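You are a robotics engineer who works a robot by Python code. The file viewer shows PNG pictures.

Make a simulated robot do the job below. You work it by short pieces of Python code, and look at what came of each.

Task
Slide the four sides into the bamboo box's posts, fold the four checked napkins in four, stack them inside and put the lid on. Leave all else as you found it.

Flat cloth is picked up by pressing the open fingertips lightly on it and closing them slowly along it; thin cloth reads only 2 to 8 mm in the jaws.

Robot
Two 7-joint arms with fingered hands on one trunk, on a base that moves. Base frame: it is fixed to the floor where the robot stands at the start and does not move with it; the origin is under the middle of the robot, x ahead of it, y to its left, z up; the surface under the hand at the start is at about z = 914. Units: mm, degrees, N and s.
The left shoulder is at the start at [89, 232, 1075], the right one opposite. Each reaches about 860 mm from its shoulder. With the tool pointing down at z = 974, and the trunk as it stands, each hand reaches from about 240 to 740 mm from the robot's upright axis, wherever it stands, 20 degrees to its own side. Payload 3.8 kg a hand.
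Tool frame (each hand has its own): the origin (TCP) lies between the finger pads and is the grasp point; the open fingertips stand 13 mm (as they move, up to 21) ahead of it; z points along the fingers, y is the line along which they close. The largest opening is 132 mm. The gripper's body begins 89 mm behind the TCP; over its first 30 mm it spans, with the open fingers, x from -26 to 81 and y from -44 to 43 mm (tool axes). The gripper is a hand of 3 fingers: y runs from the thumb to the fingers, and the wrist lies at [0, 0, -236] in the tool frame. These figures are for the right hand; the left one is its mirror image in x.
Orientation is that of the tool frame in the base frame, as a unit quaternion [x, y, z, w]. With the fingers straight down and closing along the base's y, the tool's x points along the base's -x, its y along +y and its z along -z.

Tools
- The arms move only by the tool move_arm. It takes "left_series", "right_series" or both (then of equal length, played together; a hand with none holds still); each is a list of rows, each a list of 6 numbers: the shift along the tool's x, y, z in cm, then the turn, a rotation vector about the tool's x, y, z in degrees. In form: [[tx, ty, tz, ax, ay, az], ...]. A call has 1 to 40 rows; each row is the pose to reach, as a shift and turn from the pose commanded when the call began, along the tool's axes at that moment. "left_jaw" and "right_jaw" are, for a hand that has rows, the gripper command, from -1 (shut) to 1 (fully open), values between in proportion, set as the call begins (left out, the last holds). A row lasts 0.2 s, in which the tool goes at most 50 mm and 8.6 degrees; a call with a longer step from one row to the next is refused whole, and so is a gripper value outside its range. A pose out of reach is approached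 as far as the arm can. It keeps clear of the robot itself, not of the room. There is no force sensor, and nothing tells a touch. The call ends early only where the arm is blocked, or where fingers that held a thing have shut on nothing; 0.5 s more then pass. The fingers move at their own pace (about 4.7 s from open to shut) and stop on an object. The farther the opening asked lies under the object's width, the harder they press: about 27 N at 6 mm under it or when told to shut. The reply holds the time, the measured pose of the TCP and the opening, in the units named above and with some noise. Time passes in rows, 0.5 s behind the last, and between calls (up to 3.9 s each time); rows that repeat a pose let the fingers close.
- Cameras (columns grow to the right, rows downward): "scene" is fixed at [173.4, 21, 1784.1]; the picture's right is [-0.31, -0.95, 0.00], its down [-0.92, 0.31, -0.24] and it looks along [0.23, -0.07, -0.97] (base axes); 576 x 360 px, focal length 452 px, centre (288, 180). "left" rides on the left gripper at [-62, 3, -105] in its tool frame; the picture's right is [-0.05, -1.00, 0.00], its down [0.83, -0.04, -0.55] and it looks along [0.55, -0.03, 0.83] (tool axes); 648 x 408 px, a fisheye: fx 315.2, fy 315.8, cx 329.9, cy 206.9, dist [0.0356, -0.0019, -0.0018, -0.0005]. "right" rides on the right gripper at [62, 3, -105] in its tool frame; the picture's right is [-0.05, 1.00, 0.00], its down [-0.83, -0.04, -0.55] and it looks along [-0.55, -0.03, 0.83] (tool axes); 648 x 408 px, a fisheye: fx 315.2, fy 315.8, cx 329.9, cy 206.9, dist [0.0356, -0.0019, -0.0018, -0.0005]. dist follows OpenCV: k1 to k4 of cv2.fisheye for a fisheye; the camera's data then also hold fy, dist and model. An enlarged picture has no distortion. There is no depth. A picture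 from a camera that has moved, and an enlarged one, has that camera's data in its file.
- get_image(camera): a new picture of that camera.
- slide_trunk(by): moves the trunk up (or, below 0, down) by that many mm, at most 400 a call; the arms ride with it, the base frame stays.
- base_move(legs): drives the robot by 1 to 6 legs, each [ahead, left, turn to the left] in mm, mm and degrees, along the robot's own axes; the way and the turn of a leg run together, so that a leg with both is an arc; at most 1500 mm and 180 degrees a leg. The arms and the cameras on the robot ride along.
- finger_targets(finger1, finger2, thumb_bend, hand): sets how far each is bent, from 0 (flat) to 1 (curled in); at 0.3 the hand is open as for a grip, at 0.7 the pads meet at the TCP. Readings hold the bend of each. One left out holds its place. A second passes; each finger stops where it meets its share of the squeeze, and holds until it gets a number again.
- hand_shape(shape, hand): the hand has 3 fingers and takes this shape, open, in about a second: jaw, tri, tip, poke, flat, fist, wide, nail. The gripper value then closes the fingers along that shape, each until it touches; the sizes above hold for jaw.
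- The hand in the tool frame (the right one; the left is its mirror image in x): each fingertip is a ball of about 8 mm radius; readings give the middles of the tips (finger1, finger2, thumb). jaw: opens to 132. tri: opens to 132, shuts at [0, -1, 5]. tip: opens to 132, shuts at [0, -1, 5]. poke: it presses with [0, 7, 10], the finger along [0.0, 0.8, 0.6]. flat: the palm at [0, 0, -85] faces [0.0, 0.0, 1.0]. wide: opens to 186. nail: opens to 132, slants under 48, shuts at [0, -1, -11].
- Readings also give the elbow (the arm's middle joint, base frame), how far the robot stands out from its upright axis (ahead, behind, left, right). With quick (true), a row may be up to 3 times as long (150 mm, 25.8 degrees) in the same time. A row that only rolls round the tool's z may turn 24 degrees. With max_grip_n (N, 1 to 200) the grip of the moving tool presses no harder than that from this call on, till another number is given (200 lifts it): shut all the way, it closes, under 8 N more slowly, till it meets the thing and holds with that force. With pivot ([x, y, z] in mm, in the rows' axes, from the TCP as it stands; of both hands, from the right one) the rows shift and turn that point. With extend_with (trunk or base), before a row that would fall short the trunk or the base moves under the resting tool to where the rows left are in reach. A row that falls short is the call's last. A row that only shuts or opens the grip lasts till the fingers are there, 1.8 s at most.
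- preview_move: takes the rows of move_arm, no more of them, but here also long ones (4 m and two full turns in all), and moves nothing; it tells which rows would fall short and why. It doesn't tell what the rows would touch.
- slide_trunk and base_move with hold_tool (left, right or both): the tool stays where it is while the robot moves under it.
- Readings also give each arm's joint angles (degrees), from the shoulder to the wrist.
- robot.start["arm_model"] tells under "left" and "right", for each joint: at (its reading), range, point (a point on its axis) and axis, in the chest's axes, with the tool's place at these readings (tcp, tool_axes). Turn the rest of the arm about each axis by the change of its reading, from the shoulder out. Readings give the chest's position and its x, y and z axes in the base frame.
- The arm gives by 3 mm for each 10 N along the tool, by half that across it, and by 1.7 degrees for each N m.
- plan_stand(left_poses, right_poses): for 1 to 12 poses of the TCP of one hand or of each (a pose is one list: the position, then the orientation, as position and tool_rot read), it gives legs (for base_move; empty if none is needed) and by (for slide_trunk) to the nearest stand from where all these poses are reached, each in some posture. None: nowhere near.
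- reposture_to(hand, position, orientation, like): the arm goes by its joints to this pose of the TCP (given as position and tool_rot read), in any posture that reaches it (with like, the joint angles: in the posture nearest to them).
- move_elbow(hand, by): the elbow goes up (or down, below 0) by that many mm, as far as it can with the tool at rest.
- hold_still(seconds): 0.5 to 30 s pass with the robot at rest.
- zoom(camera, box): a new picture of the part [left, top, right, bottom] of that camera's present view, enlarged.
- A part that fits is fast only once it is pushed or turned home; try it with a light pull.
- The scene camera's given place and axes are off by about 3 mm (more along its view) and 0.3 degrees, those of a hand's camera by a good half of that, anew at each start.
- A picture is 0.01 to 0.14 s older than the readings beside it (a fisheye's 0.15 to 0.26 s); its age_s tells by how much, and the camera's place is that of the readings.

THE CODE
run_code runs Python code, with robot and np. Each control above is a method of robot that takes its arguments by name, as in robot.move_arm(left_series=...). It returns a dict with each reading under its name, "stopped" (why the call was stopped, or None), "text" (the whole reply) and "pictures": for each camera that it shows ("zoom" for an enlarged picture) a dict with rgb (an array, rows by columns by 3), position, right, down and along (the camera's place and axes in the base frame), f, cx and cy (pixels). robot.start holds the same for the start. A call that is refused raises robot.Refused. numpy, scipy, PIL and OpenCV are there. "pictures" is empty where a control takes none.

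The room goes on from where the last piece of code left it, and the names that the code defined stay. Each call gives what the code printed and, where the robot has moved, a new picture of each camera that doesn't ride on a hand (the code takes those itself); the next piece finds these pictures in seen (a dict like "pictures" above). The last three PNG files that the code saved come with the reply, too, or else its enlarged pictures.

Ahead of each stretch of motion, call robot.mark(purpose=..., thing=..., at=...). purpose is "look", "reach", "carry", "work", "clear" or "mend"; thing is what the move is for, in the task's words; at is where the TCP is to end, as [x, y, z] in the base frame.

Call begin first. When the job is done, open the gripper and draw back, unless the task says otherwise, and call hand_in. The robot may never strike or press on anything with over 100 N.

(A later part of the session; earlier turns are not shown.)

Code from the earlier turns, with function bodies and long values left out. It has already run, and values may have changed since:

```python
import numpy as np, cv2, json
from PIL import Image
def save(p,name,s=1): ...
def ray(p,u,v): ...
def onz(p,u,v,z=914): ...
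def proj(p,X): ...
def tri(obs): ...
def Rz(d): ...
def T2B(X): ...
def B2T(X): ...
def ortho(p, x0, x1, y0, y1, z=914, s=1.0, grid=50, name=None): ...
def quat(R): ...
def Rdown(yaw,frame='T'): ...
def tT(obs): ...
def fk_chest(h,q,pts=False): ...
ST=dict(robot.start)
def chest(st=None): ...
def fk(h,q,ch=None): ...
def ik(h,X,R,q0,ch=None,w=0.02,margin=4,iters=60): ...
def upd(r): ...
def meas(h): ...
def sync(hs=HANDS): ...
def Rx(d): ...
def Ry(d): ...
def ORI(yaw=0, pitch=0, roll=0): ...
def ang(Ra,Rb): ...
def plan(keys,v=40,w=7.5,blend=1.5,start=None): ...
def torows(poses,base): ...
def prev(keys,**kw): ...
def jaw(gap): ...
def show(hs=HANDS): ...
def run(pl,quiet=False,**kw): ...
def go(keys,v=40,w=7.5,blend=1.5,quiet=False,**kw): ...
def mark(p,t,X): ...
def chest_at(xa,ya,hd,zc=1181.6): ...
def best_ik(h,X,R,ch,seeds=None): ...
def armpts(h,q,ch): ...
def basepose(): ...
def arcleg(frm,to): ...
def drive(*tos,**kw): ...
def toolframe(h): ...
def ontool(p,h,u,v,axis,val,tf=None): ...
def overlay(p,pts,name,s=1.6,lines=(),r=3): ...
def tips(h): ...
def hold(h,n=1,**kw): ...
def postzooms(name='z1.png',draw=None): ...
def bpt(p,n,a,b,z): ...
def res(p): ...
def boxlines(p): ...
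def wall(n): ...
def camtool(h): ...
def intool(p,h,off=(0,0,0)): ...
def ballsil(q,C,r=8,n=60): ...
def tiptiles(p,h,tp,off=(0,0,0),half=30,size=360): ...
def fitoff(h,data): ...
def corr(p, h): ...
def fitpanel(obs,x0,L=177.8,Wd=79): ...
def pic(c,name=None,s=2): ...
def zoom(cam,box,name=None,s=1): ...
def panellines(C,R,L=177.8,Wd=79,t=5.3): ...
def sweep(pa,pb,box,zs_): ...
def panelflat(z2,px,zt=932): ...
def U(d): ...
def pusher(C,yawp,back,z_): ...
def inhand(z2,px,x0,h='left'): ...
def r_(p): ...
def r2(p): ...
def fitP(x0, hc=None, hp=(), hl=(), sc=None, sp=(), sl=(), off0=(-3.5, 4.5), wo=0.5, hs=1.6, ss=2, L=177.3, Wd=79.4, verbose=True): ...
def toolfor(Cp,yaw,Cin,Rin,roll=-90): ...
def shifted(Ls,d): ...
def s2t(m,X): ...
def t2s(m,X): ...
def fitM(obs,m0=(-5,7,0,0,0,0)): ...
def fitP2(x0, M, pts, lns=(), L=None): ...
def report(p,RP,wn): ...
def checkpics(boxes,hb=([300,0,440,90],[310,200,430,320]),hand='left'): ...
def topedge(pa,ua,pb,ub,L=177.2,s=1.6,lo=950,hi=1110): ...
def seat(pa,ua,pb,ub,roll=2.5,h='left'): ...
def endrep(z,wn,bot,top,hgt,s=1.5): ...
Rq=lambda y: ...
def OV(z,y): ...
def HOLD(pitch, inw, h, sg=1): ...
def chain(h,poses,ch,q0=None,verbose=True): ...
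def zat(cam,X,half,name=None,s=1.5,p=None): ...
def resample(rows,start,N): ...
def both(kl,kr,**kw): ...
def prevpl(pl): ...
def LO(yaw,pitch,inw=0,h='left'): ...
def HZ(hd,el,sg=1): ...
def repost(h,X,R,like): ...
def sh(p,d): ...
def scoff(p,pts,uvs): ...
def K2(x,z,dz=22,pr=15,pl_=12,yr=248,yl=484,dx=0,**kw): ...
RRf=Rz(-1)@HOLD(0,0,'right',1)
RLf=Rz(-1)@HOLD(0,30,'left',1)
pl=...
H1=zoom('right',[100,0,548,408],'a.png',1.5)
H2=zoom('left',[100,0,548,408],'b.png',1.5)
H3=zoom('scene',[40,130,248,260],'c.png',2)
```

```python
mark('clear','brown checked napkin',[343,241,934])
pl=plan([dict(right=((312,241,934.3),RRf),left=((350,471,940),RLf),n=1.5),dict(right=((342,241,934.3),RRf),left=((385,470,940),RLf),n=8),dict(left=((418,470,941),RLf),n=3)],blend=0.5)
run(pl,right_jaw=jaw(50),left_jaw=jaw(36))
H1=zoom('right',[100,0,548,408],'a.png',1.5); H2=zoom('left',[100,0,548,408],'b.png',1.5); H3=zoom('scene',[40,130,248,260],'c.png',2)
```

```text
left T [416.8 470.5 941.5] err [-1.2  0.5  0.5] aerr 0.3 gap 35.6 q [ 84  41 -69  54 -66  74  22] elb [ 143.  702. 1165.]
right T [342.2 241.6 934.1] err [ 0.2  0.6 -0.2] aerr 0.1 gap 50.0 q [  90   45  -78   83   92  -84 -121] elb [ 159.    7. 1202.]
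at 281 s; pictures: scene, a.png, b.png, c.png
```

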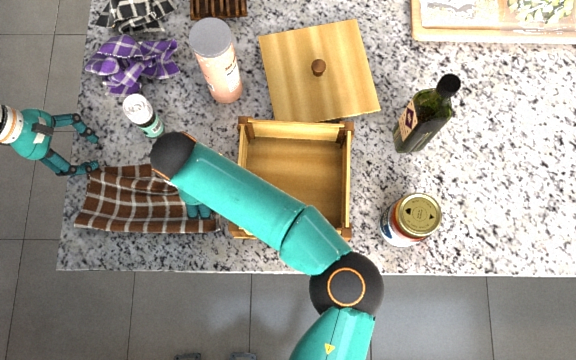

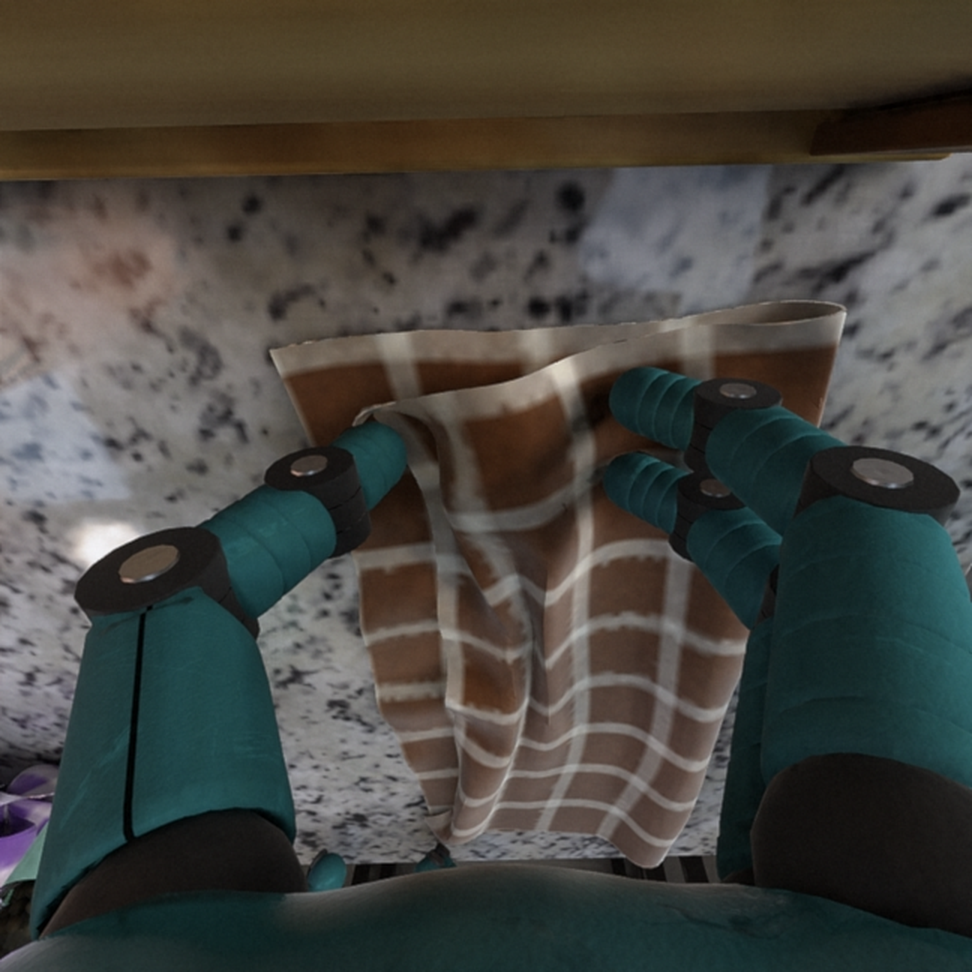

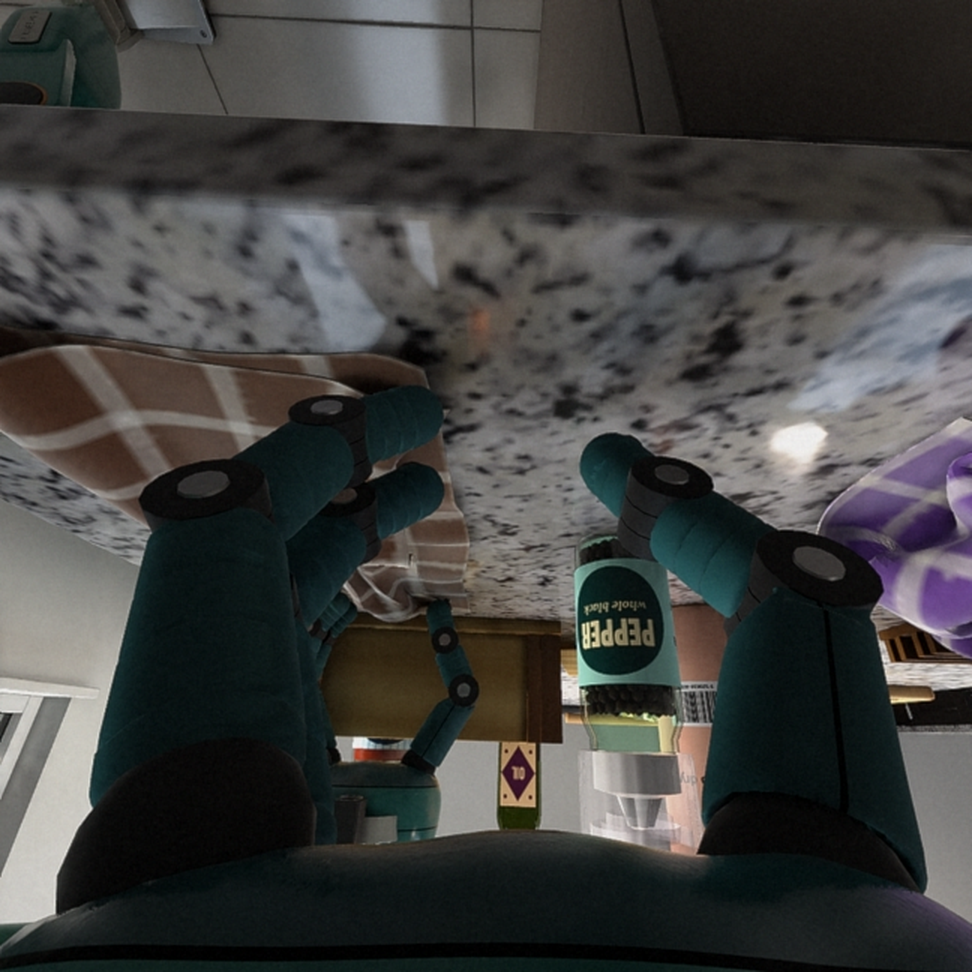

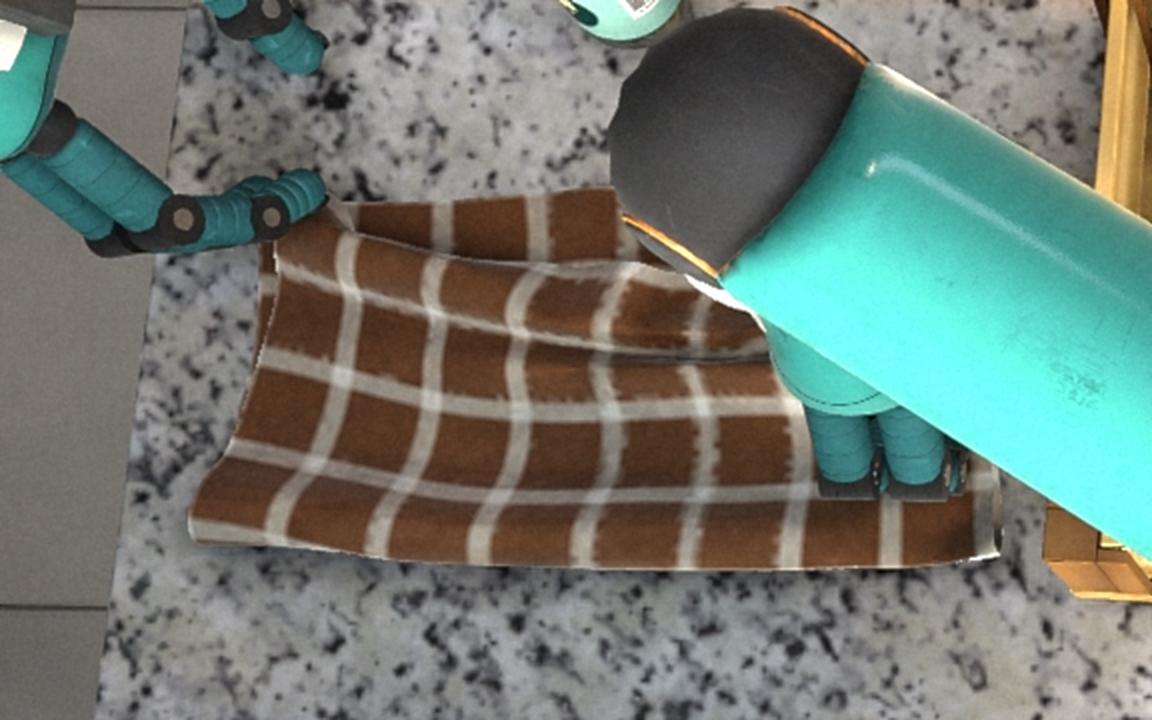

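```python
Hr=zoom('right',[170,90,390,310],'a.png',1.5); Hl=zoom('left',[230,230,390,390],'b.png',1.3)
print(np.array(tips('right')).round(1))
```

```text
[[308.6 230.  928.6]
 [309.2 254.2 928.9]
 [375.5 241.9 930.2]]
at 281 s; pictures: a.png, b.png
```

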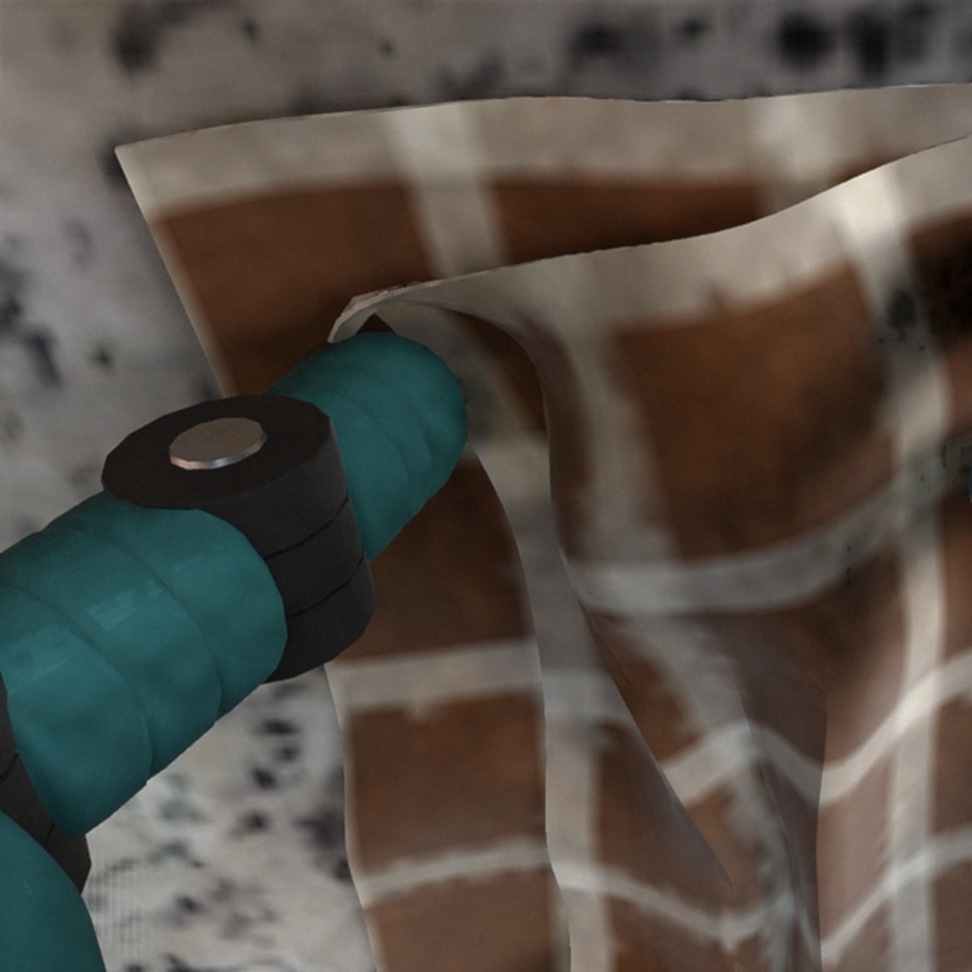

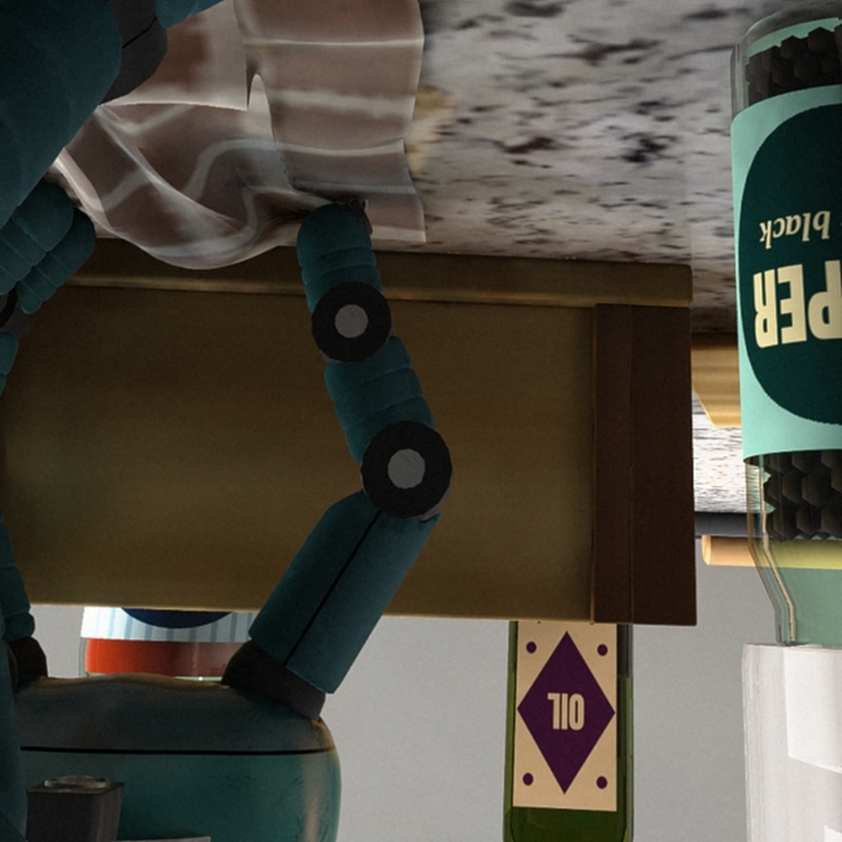

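```python
mark('clear','brown checked napkin',[325,330,1010])
pl=both([dict(left=((425,490,965),RLf),n=3),dict(left=((380,545,1030),HOLD(5,40,'left',1)),v=20)],
        [dict(right=((356,236,933.8),Rz(-9)@HOLD(0,0,'right',1)),n=5.5),dict(right=((356,238,960),None),v=15),dict(right=((330,300,1020),ORI(45)),v=25),dict(n=0.5)],blend=1)
if prevpl(pl):
    run(pl,right_jaw=jaw(78))
    H1=zoom('right',[0,0,648,408],'a.png',1.5); H2=zoom('left',[130,0,530,300],'b.png',1.5); H3=zoom('scene',[40,130,248,260],'c.png',2)
```

```text
14 rows: every row is in reach
left T [ 379.6  545.9 1030.4] err [-0.4  0.9  0.4] aerr 0.2 gap 35.6 q [ 79  62 -60  73 -57  74  20] elb [  85.  803. 1189.]
right T [ 330.   300.1 1019.8] err [ 0.   0.1 -0.2] aerr 0.3 gap 77.4 q [100  40 -76  80  98 -91 -72] elb [ 167.   48. 1247.]
at 284 s; pictures: scene, a.png, b.png, c.png
```

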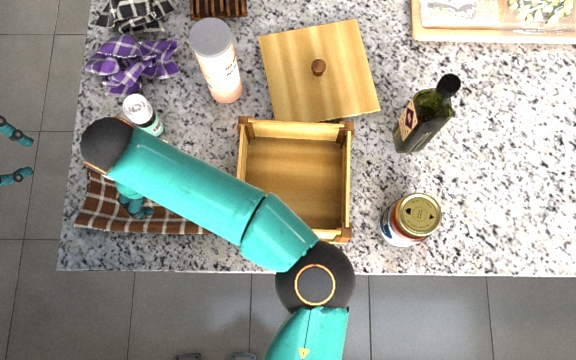

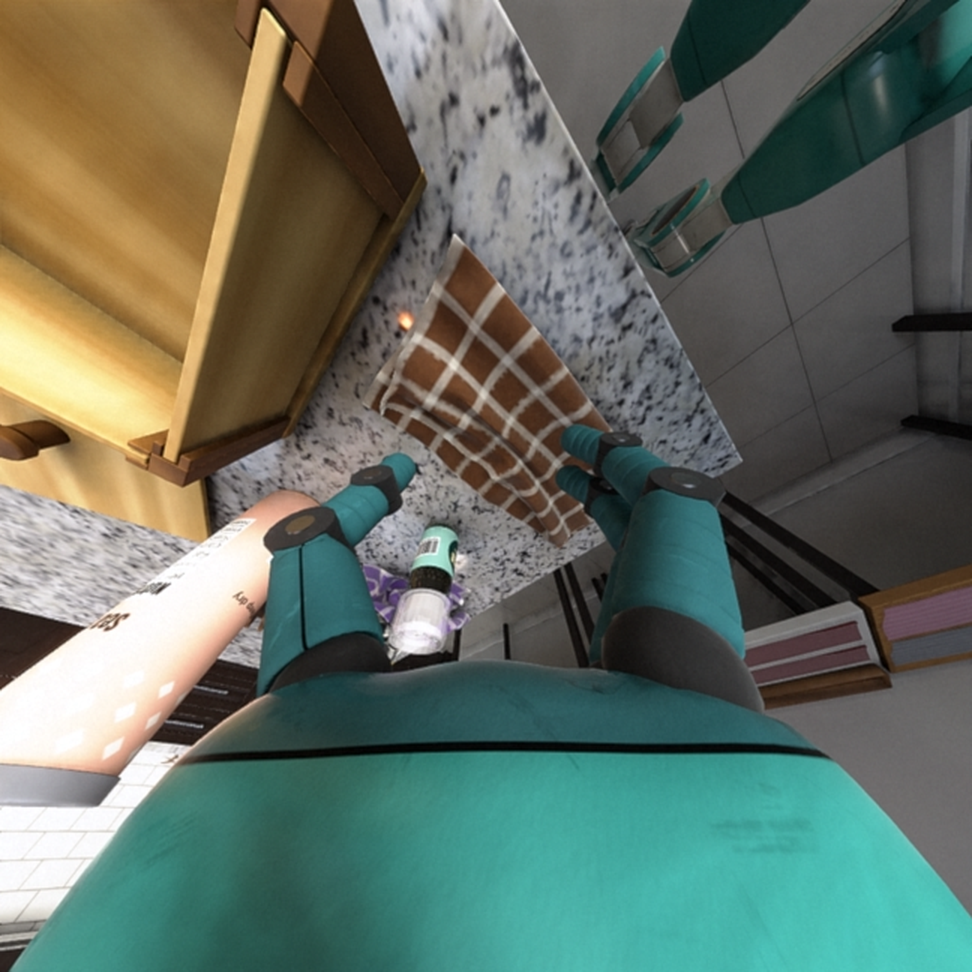

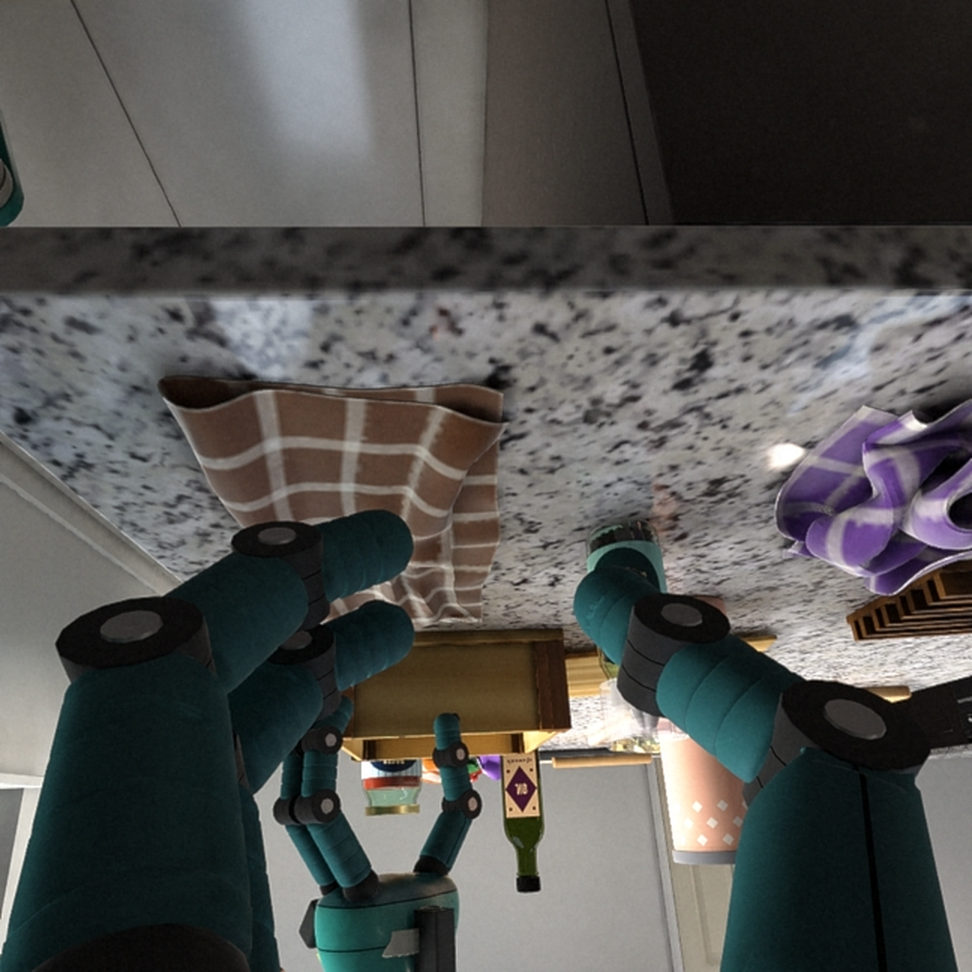

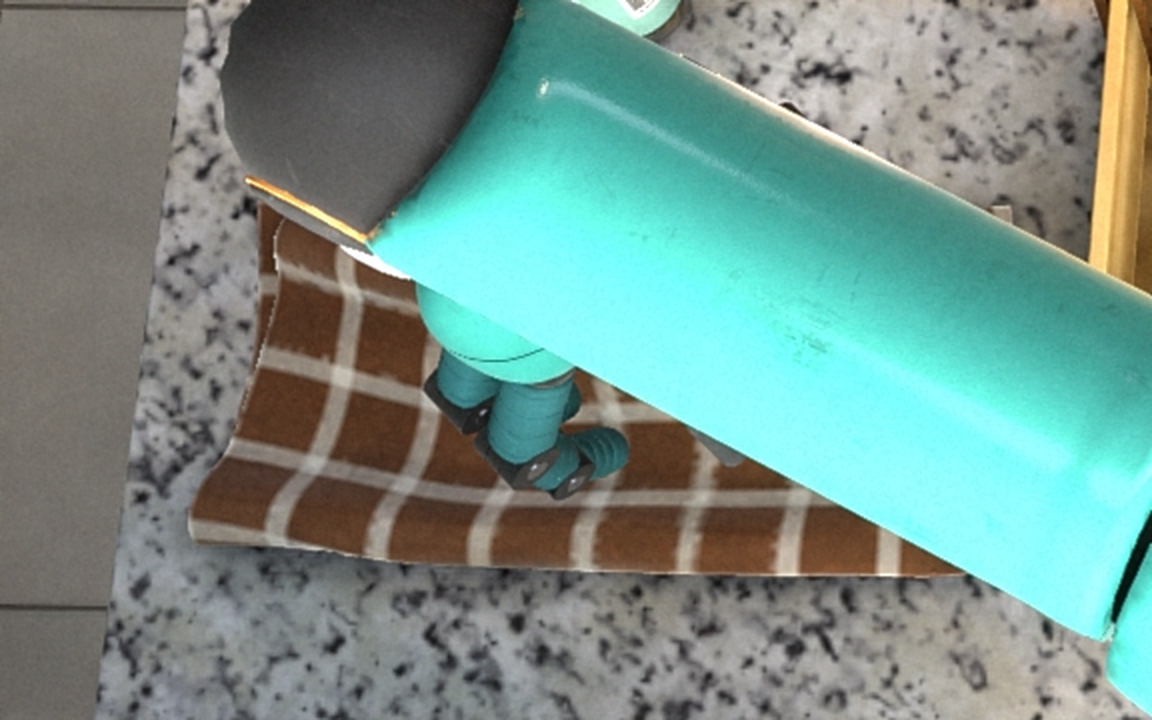

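```python
Hr=zoom('right',[170,20,470,320],'a.png',1.5)
ortho(H1,220,440,180,520,z=921,s=3,name='b.png');
```

```text
at 284 s; pictures: a.png, b.png
```

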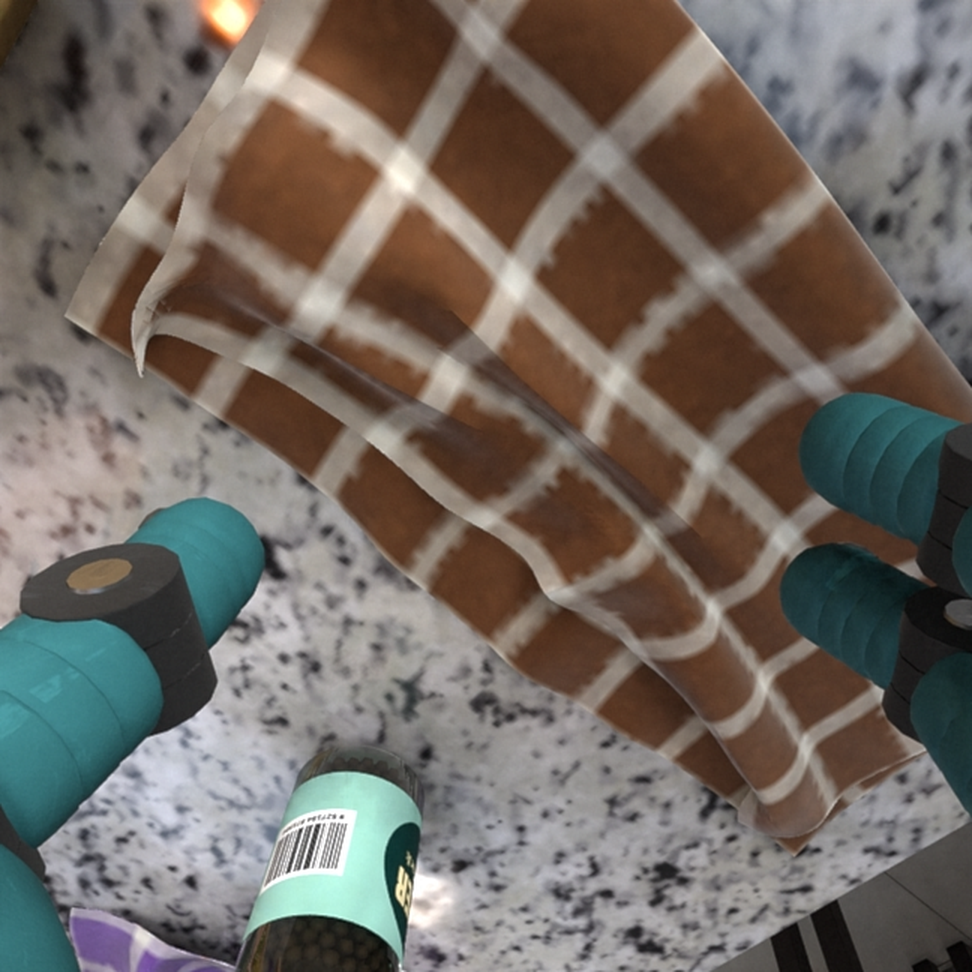

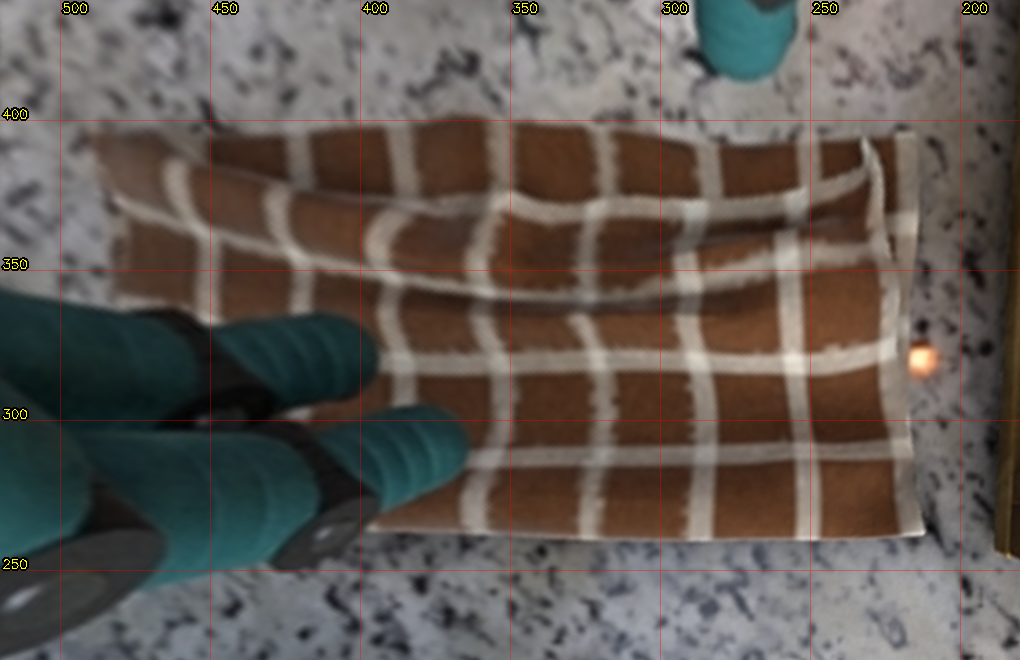

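```python
Rm=ORI(0,0); M=np.array([331,350.5,931.5])
mark('reach','brown checked napkin',M)
go([dict(right=(M+[0,0,28],Rm),v=22),dict(right=(M+[0,0,8],Rm),v=12),dict(right=(M,Rm),v=5),dict(n=0.5)],blend=1,right_jaw=jaw(58))
H1=zoom('right',[80,0,568,408],'a.png',1.3)
if ST['right_position'][2]-M[2]>0.8:
    hold('right',1,right_jaw=-1,max_grip_n=7)
    print(ST['right_fingertips'],ST['right_bend'],ST['t'])
    H1=zoom('right',[80,0,568,408],'b.png',1.3); H2=zoom('left',[130,0,530,300],'c.png',1.3)
```

```text
right T [331.  351.2 932.4] err [-0.   0.7  0.9] aerr 0.2 gap 57.6 q [ 97  30 -82  74  95 -82 -25] elb [ 178.   96. 1207.]
right T [330.7 351.3 933.3] err [-0.3  0.8  1.8] aerr 0.3 gap 0.0 q [ 97  30 -82  74  95 -82 -25] elb [ 178.   96. 1208.]
[[12.4, 5.5, 5.2], [-11.9, 5.4, 5.4], [0.3, -8.8, 3.9]] [0.71, 0.71, 0.7] 290.7
at 291 s; pictures: scene, a.png, b.png, c.png
```

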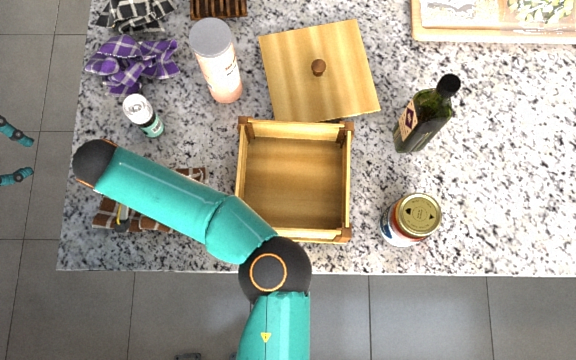

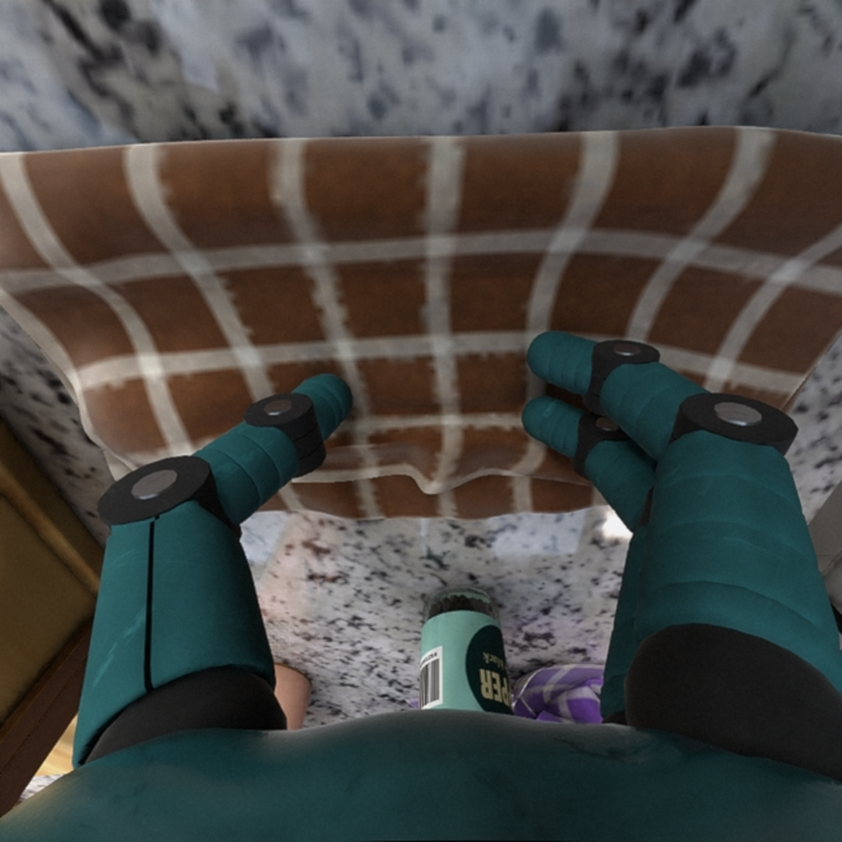

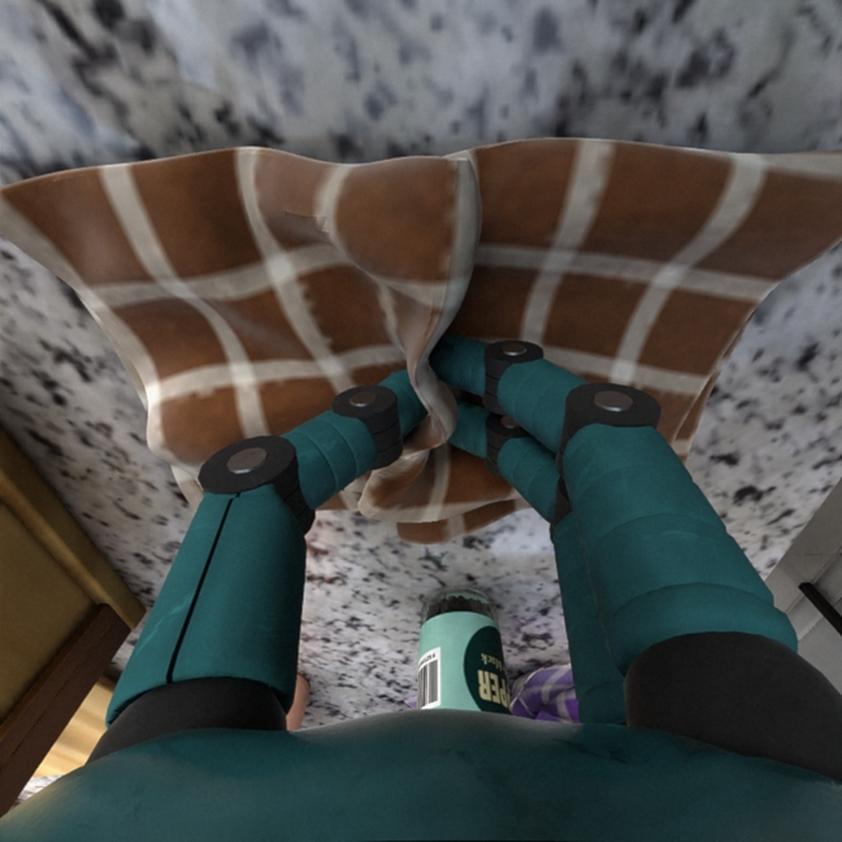

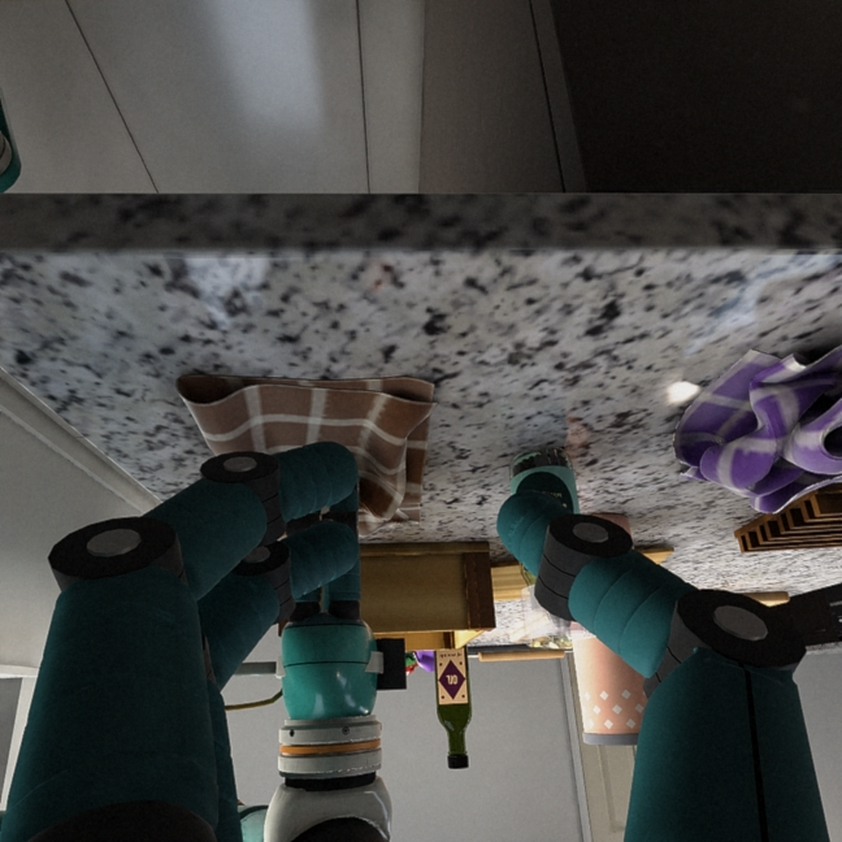

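```python
mark('carry','brown checked napkin',[331,350,1080])
go([dict(right=(M+[0,0,12],Rm),v=6),dict(right=(M+[0,0,75],Rm),v=14)],blend=1,max_grip_n=15)
print(ST['right_fingertips'])
H1=zoom('right',[80,0,568,408],'b.png',1.3); H2=zoom('left',[130,60,450,380],'c.png',1.3)
```

```text
right T [ 330.4  351.4 1006.5] err [-0.6  0.9  0. ] aerr 0.4 gap 0.0 q [103  32 -79  74 100 -88 -26] elb [ 173.   95. 1247.]
[[12.4, 5.5, 5.2], [-12.6, 4.5, 4.1], [-0.3, -8.6, 4.3]]
at 293 s; pictures: scene, b.png, c.png
```

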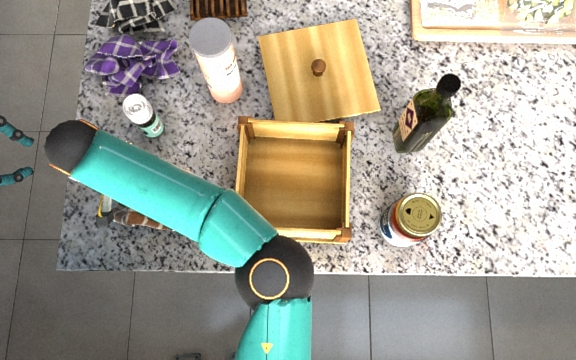

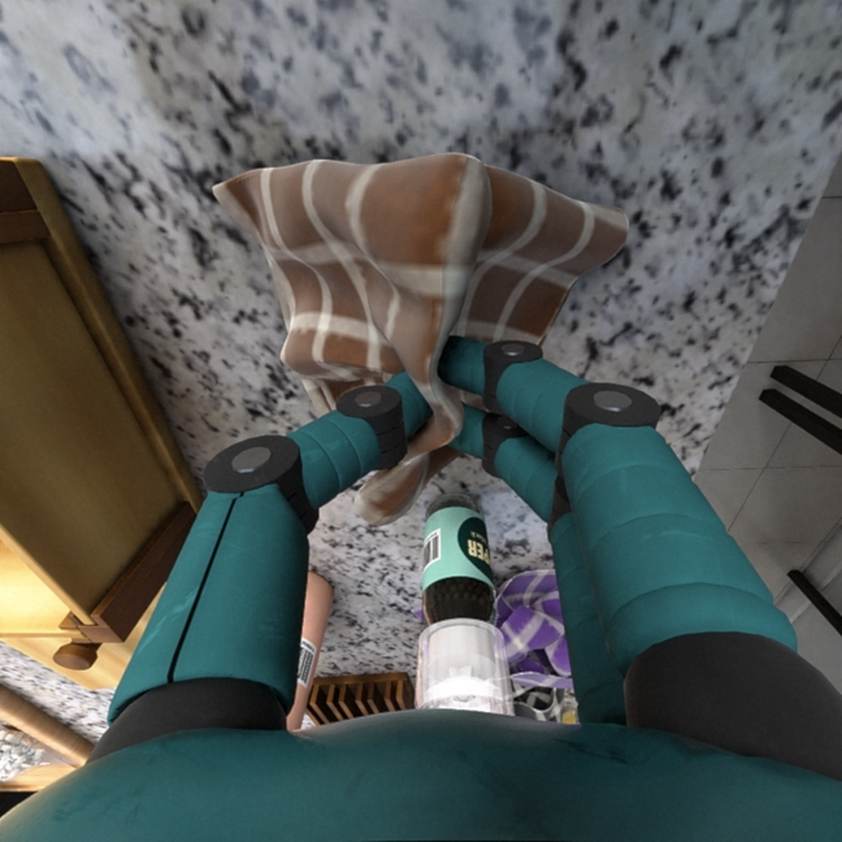

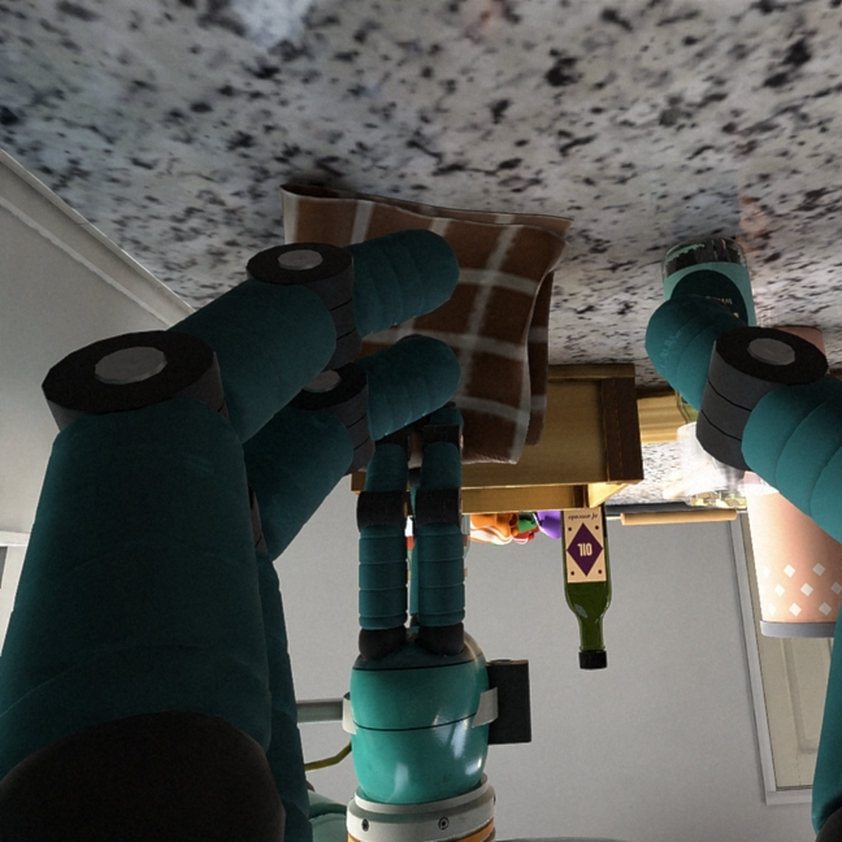

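```python
Rb=ORI(-2.7,0); Rt=ORI(-2.7,10)
mark('carry','brown checked napkin',[361,45,946])
pl=plan([dict(right=((338,330,1125),Rt),v=25),dict(right=((356,220,1152),Rt),v=28),dict(right=((363,135,1148),Rt),v=22),dict(right=((363,135,1064),ORI(-2.7,3)),v=18),dict(n=0.5)],blend=2.5)
if prevpl(pl): run(pl)
```

```text
21 rows: every row is in reach
right T [ 363.   134.8 1063.9] err [ 0.  -0.2 -0.1] aerr 0.3 gap 0.0 q [100  60 -76  82 100 -92 -42] elb [ 120.  -54. 1273.]
at 298 s; pictures: scene
```

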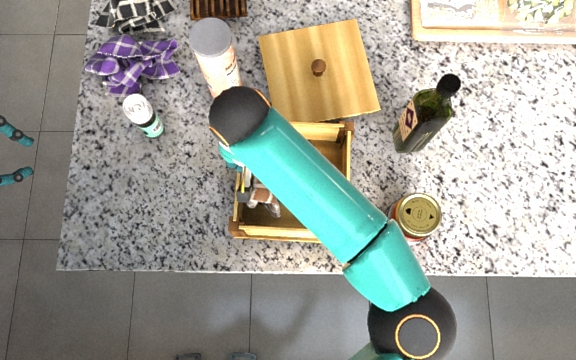

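```python
H1=zoom('right',[80,0,568,408],'a.png',1.5); H3=zoom('scene',[190,110,398,240],'c.png',2)
```

```text
at 298 s; pictures: a.png, c.png
```

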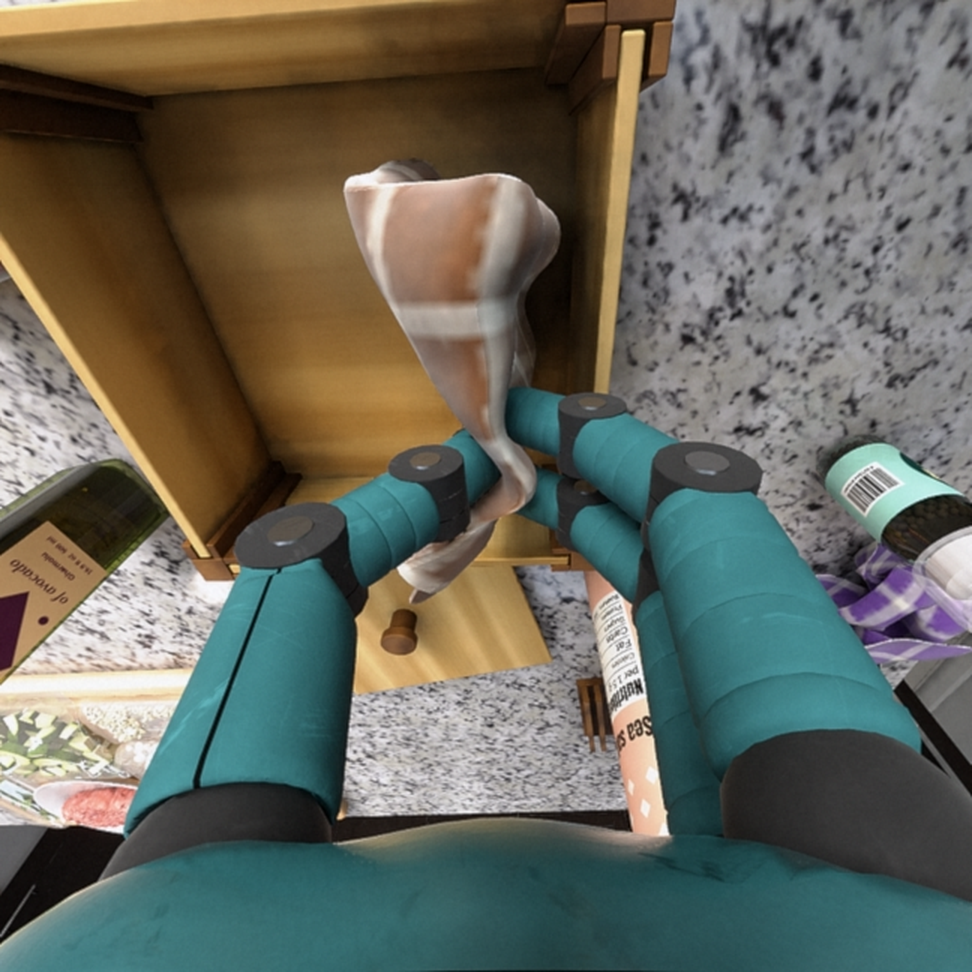

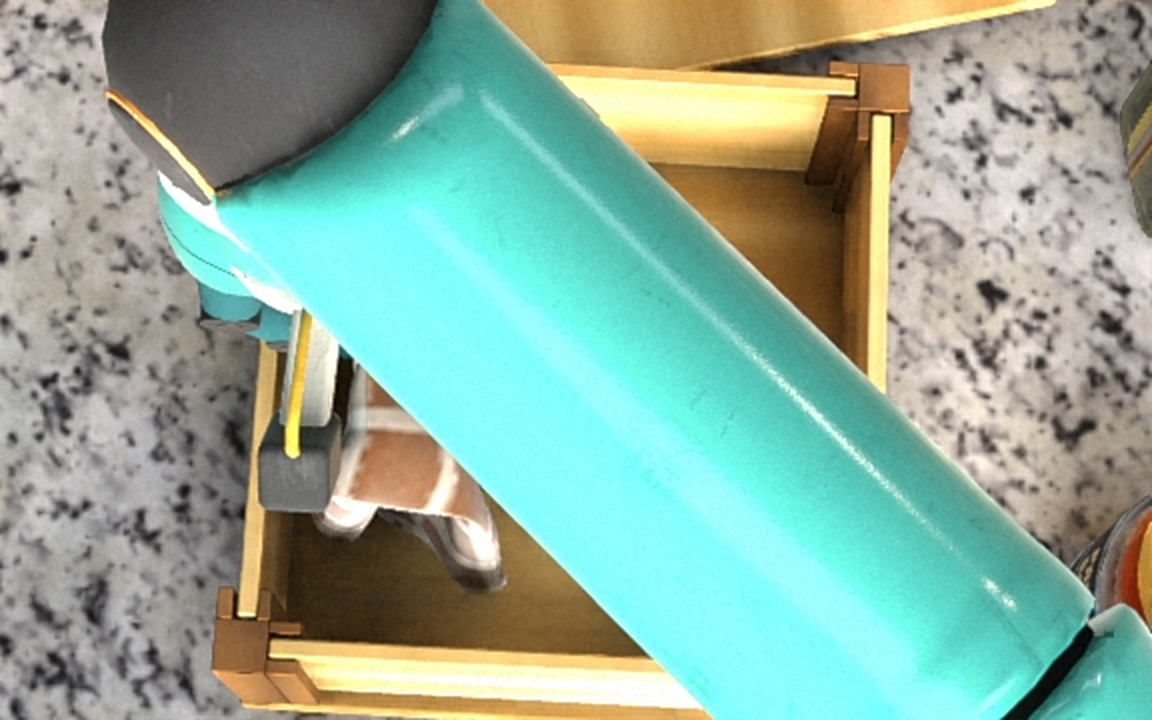

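```python
mark('carry','brown checked napkin',[360,104,950])
pl=plan([dict(right=((358,20,1064),Rb),v=22),dict(right=((358,22,1050),Rb),v=10),dict(right=((359,58,1034),Rb),v=12),dict(right=((360,82,995),Rb),v=14),dict(n=0.3)],blend=1.5)
if prevpl(pl):
    run(pl)
    H1=zoom('right',[80,0,568,408],'a.png',1.5); H3=zoom('scene',[190,110,398,240],'c.png',2)
```

```text
16 rows: every row is in reach
right T [360.4  81.7 994.8] err [ 0.4 -0.3 -0.2] aerr 0.3 gap 0.0 q [ 92  64 -79  82  99 -87 -49] elb [ 109.  -80. 1244.]
at 301 s; pictures: scene, a.png, c.png
```

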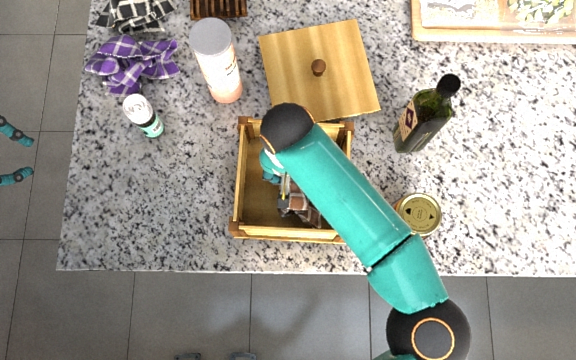

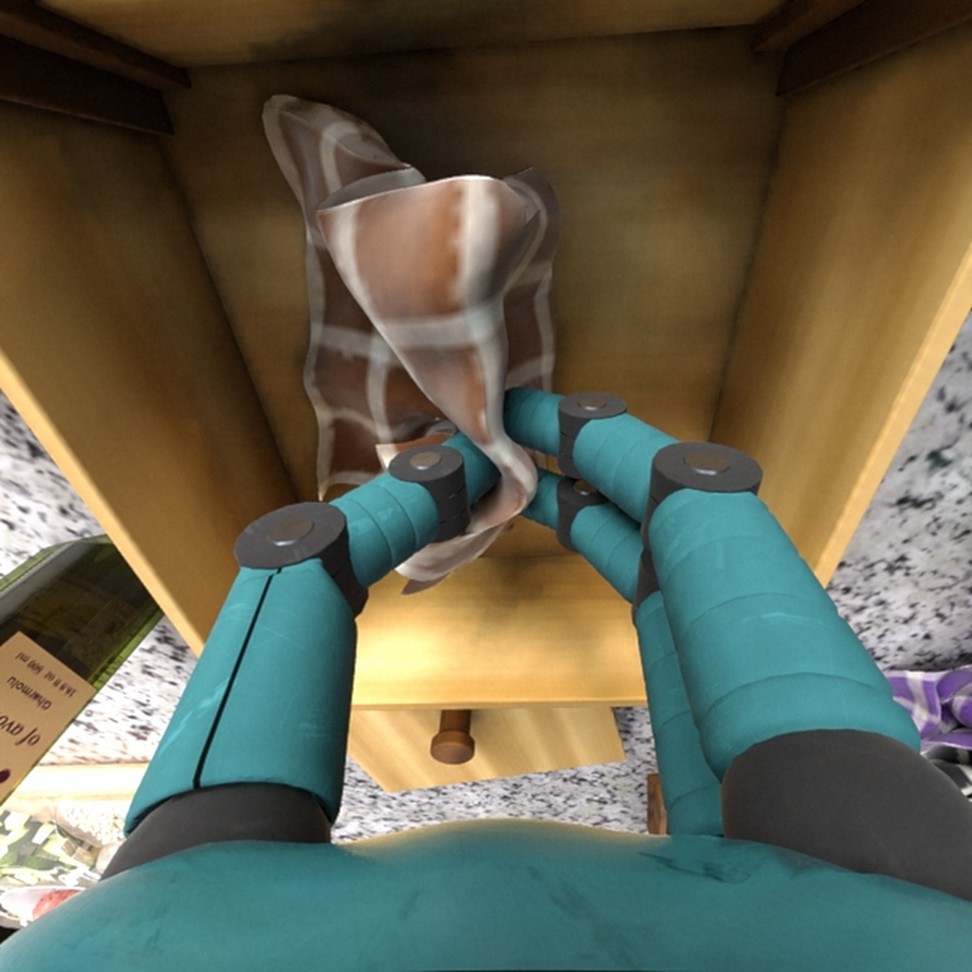

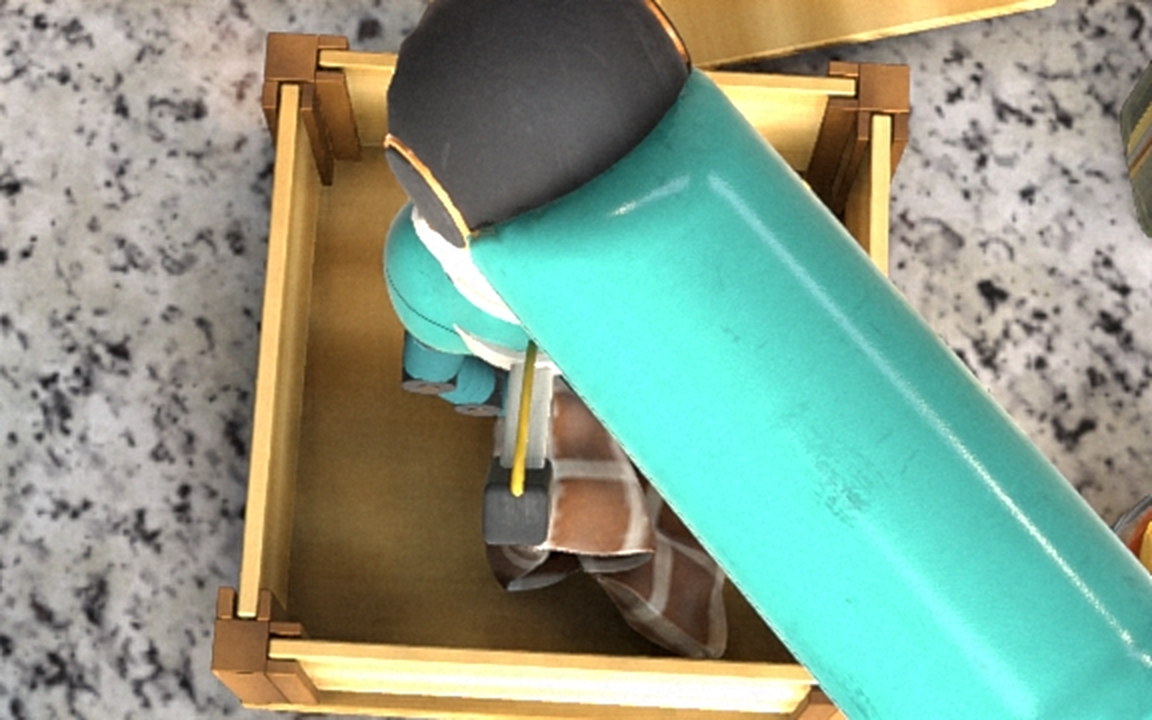

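```python
H1=zoom('right',[190,0,400,210],'a.png',1.6); H3=zoom('scene',[268,190,332,230],'c.png',2)
im=Image.open('a.png'); a=np.array(im).astype(float); Image.fromarray(np.clip(255*(a/255)**0.65,0,255).astype(np.uint8)).save('a.png')
im=Image.open('c.png'); a=np.array(im).astype(float); Image.fromarray(np.clip(255*(a/255)**0.6,0,255).astype(np.uint8)).save('c.png')
```

```text
at 301 s; pictures: a.png, c.png
```

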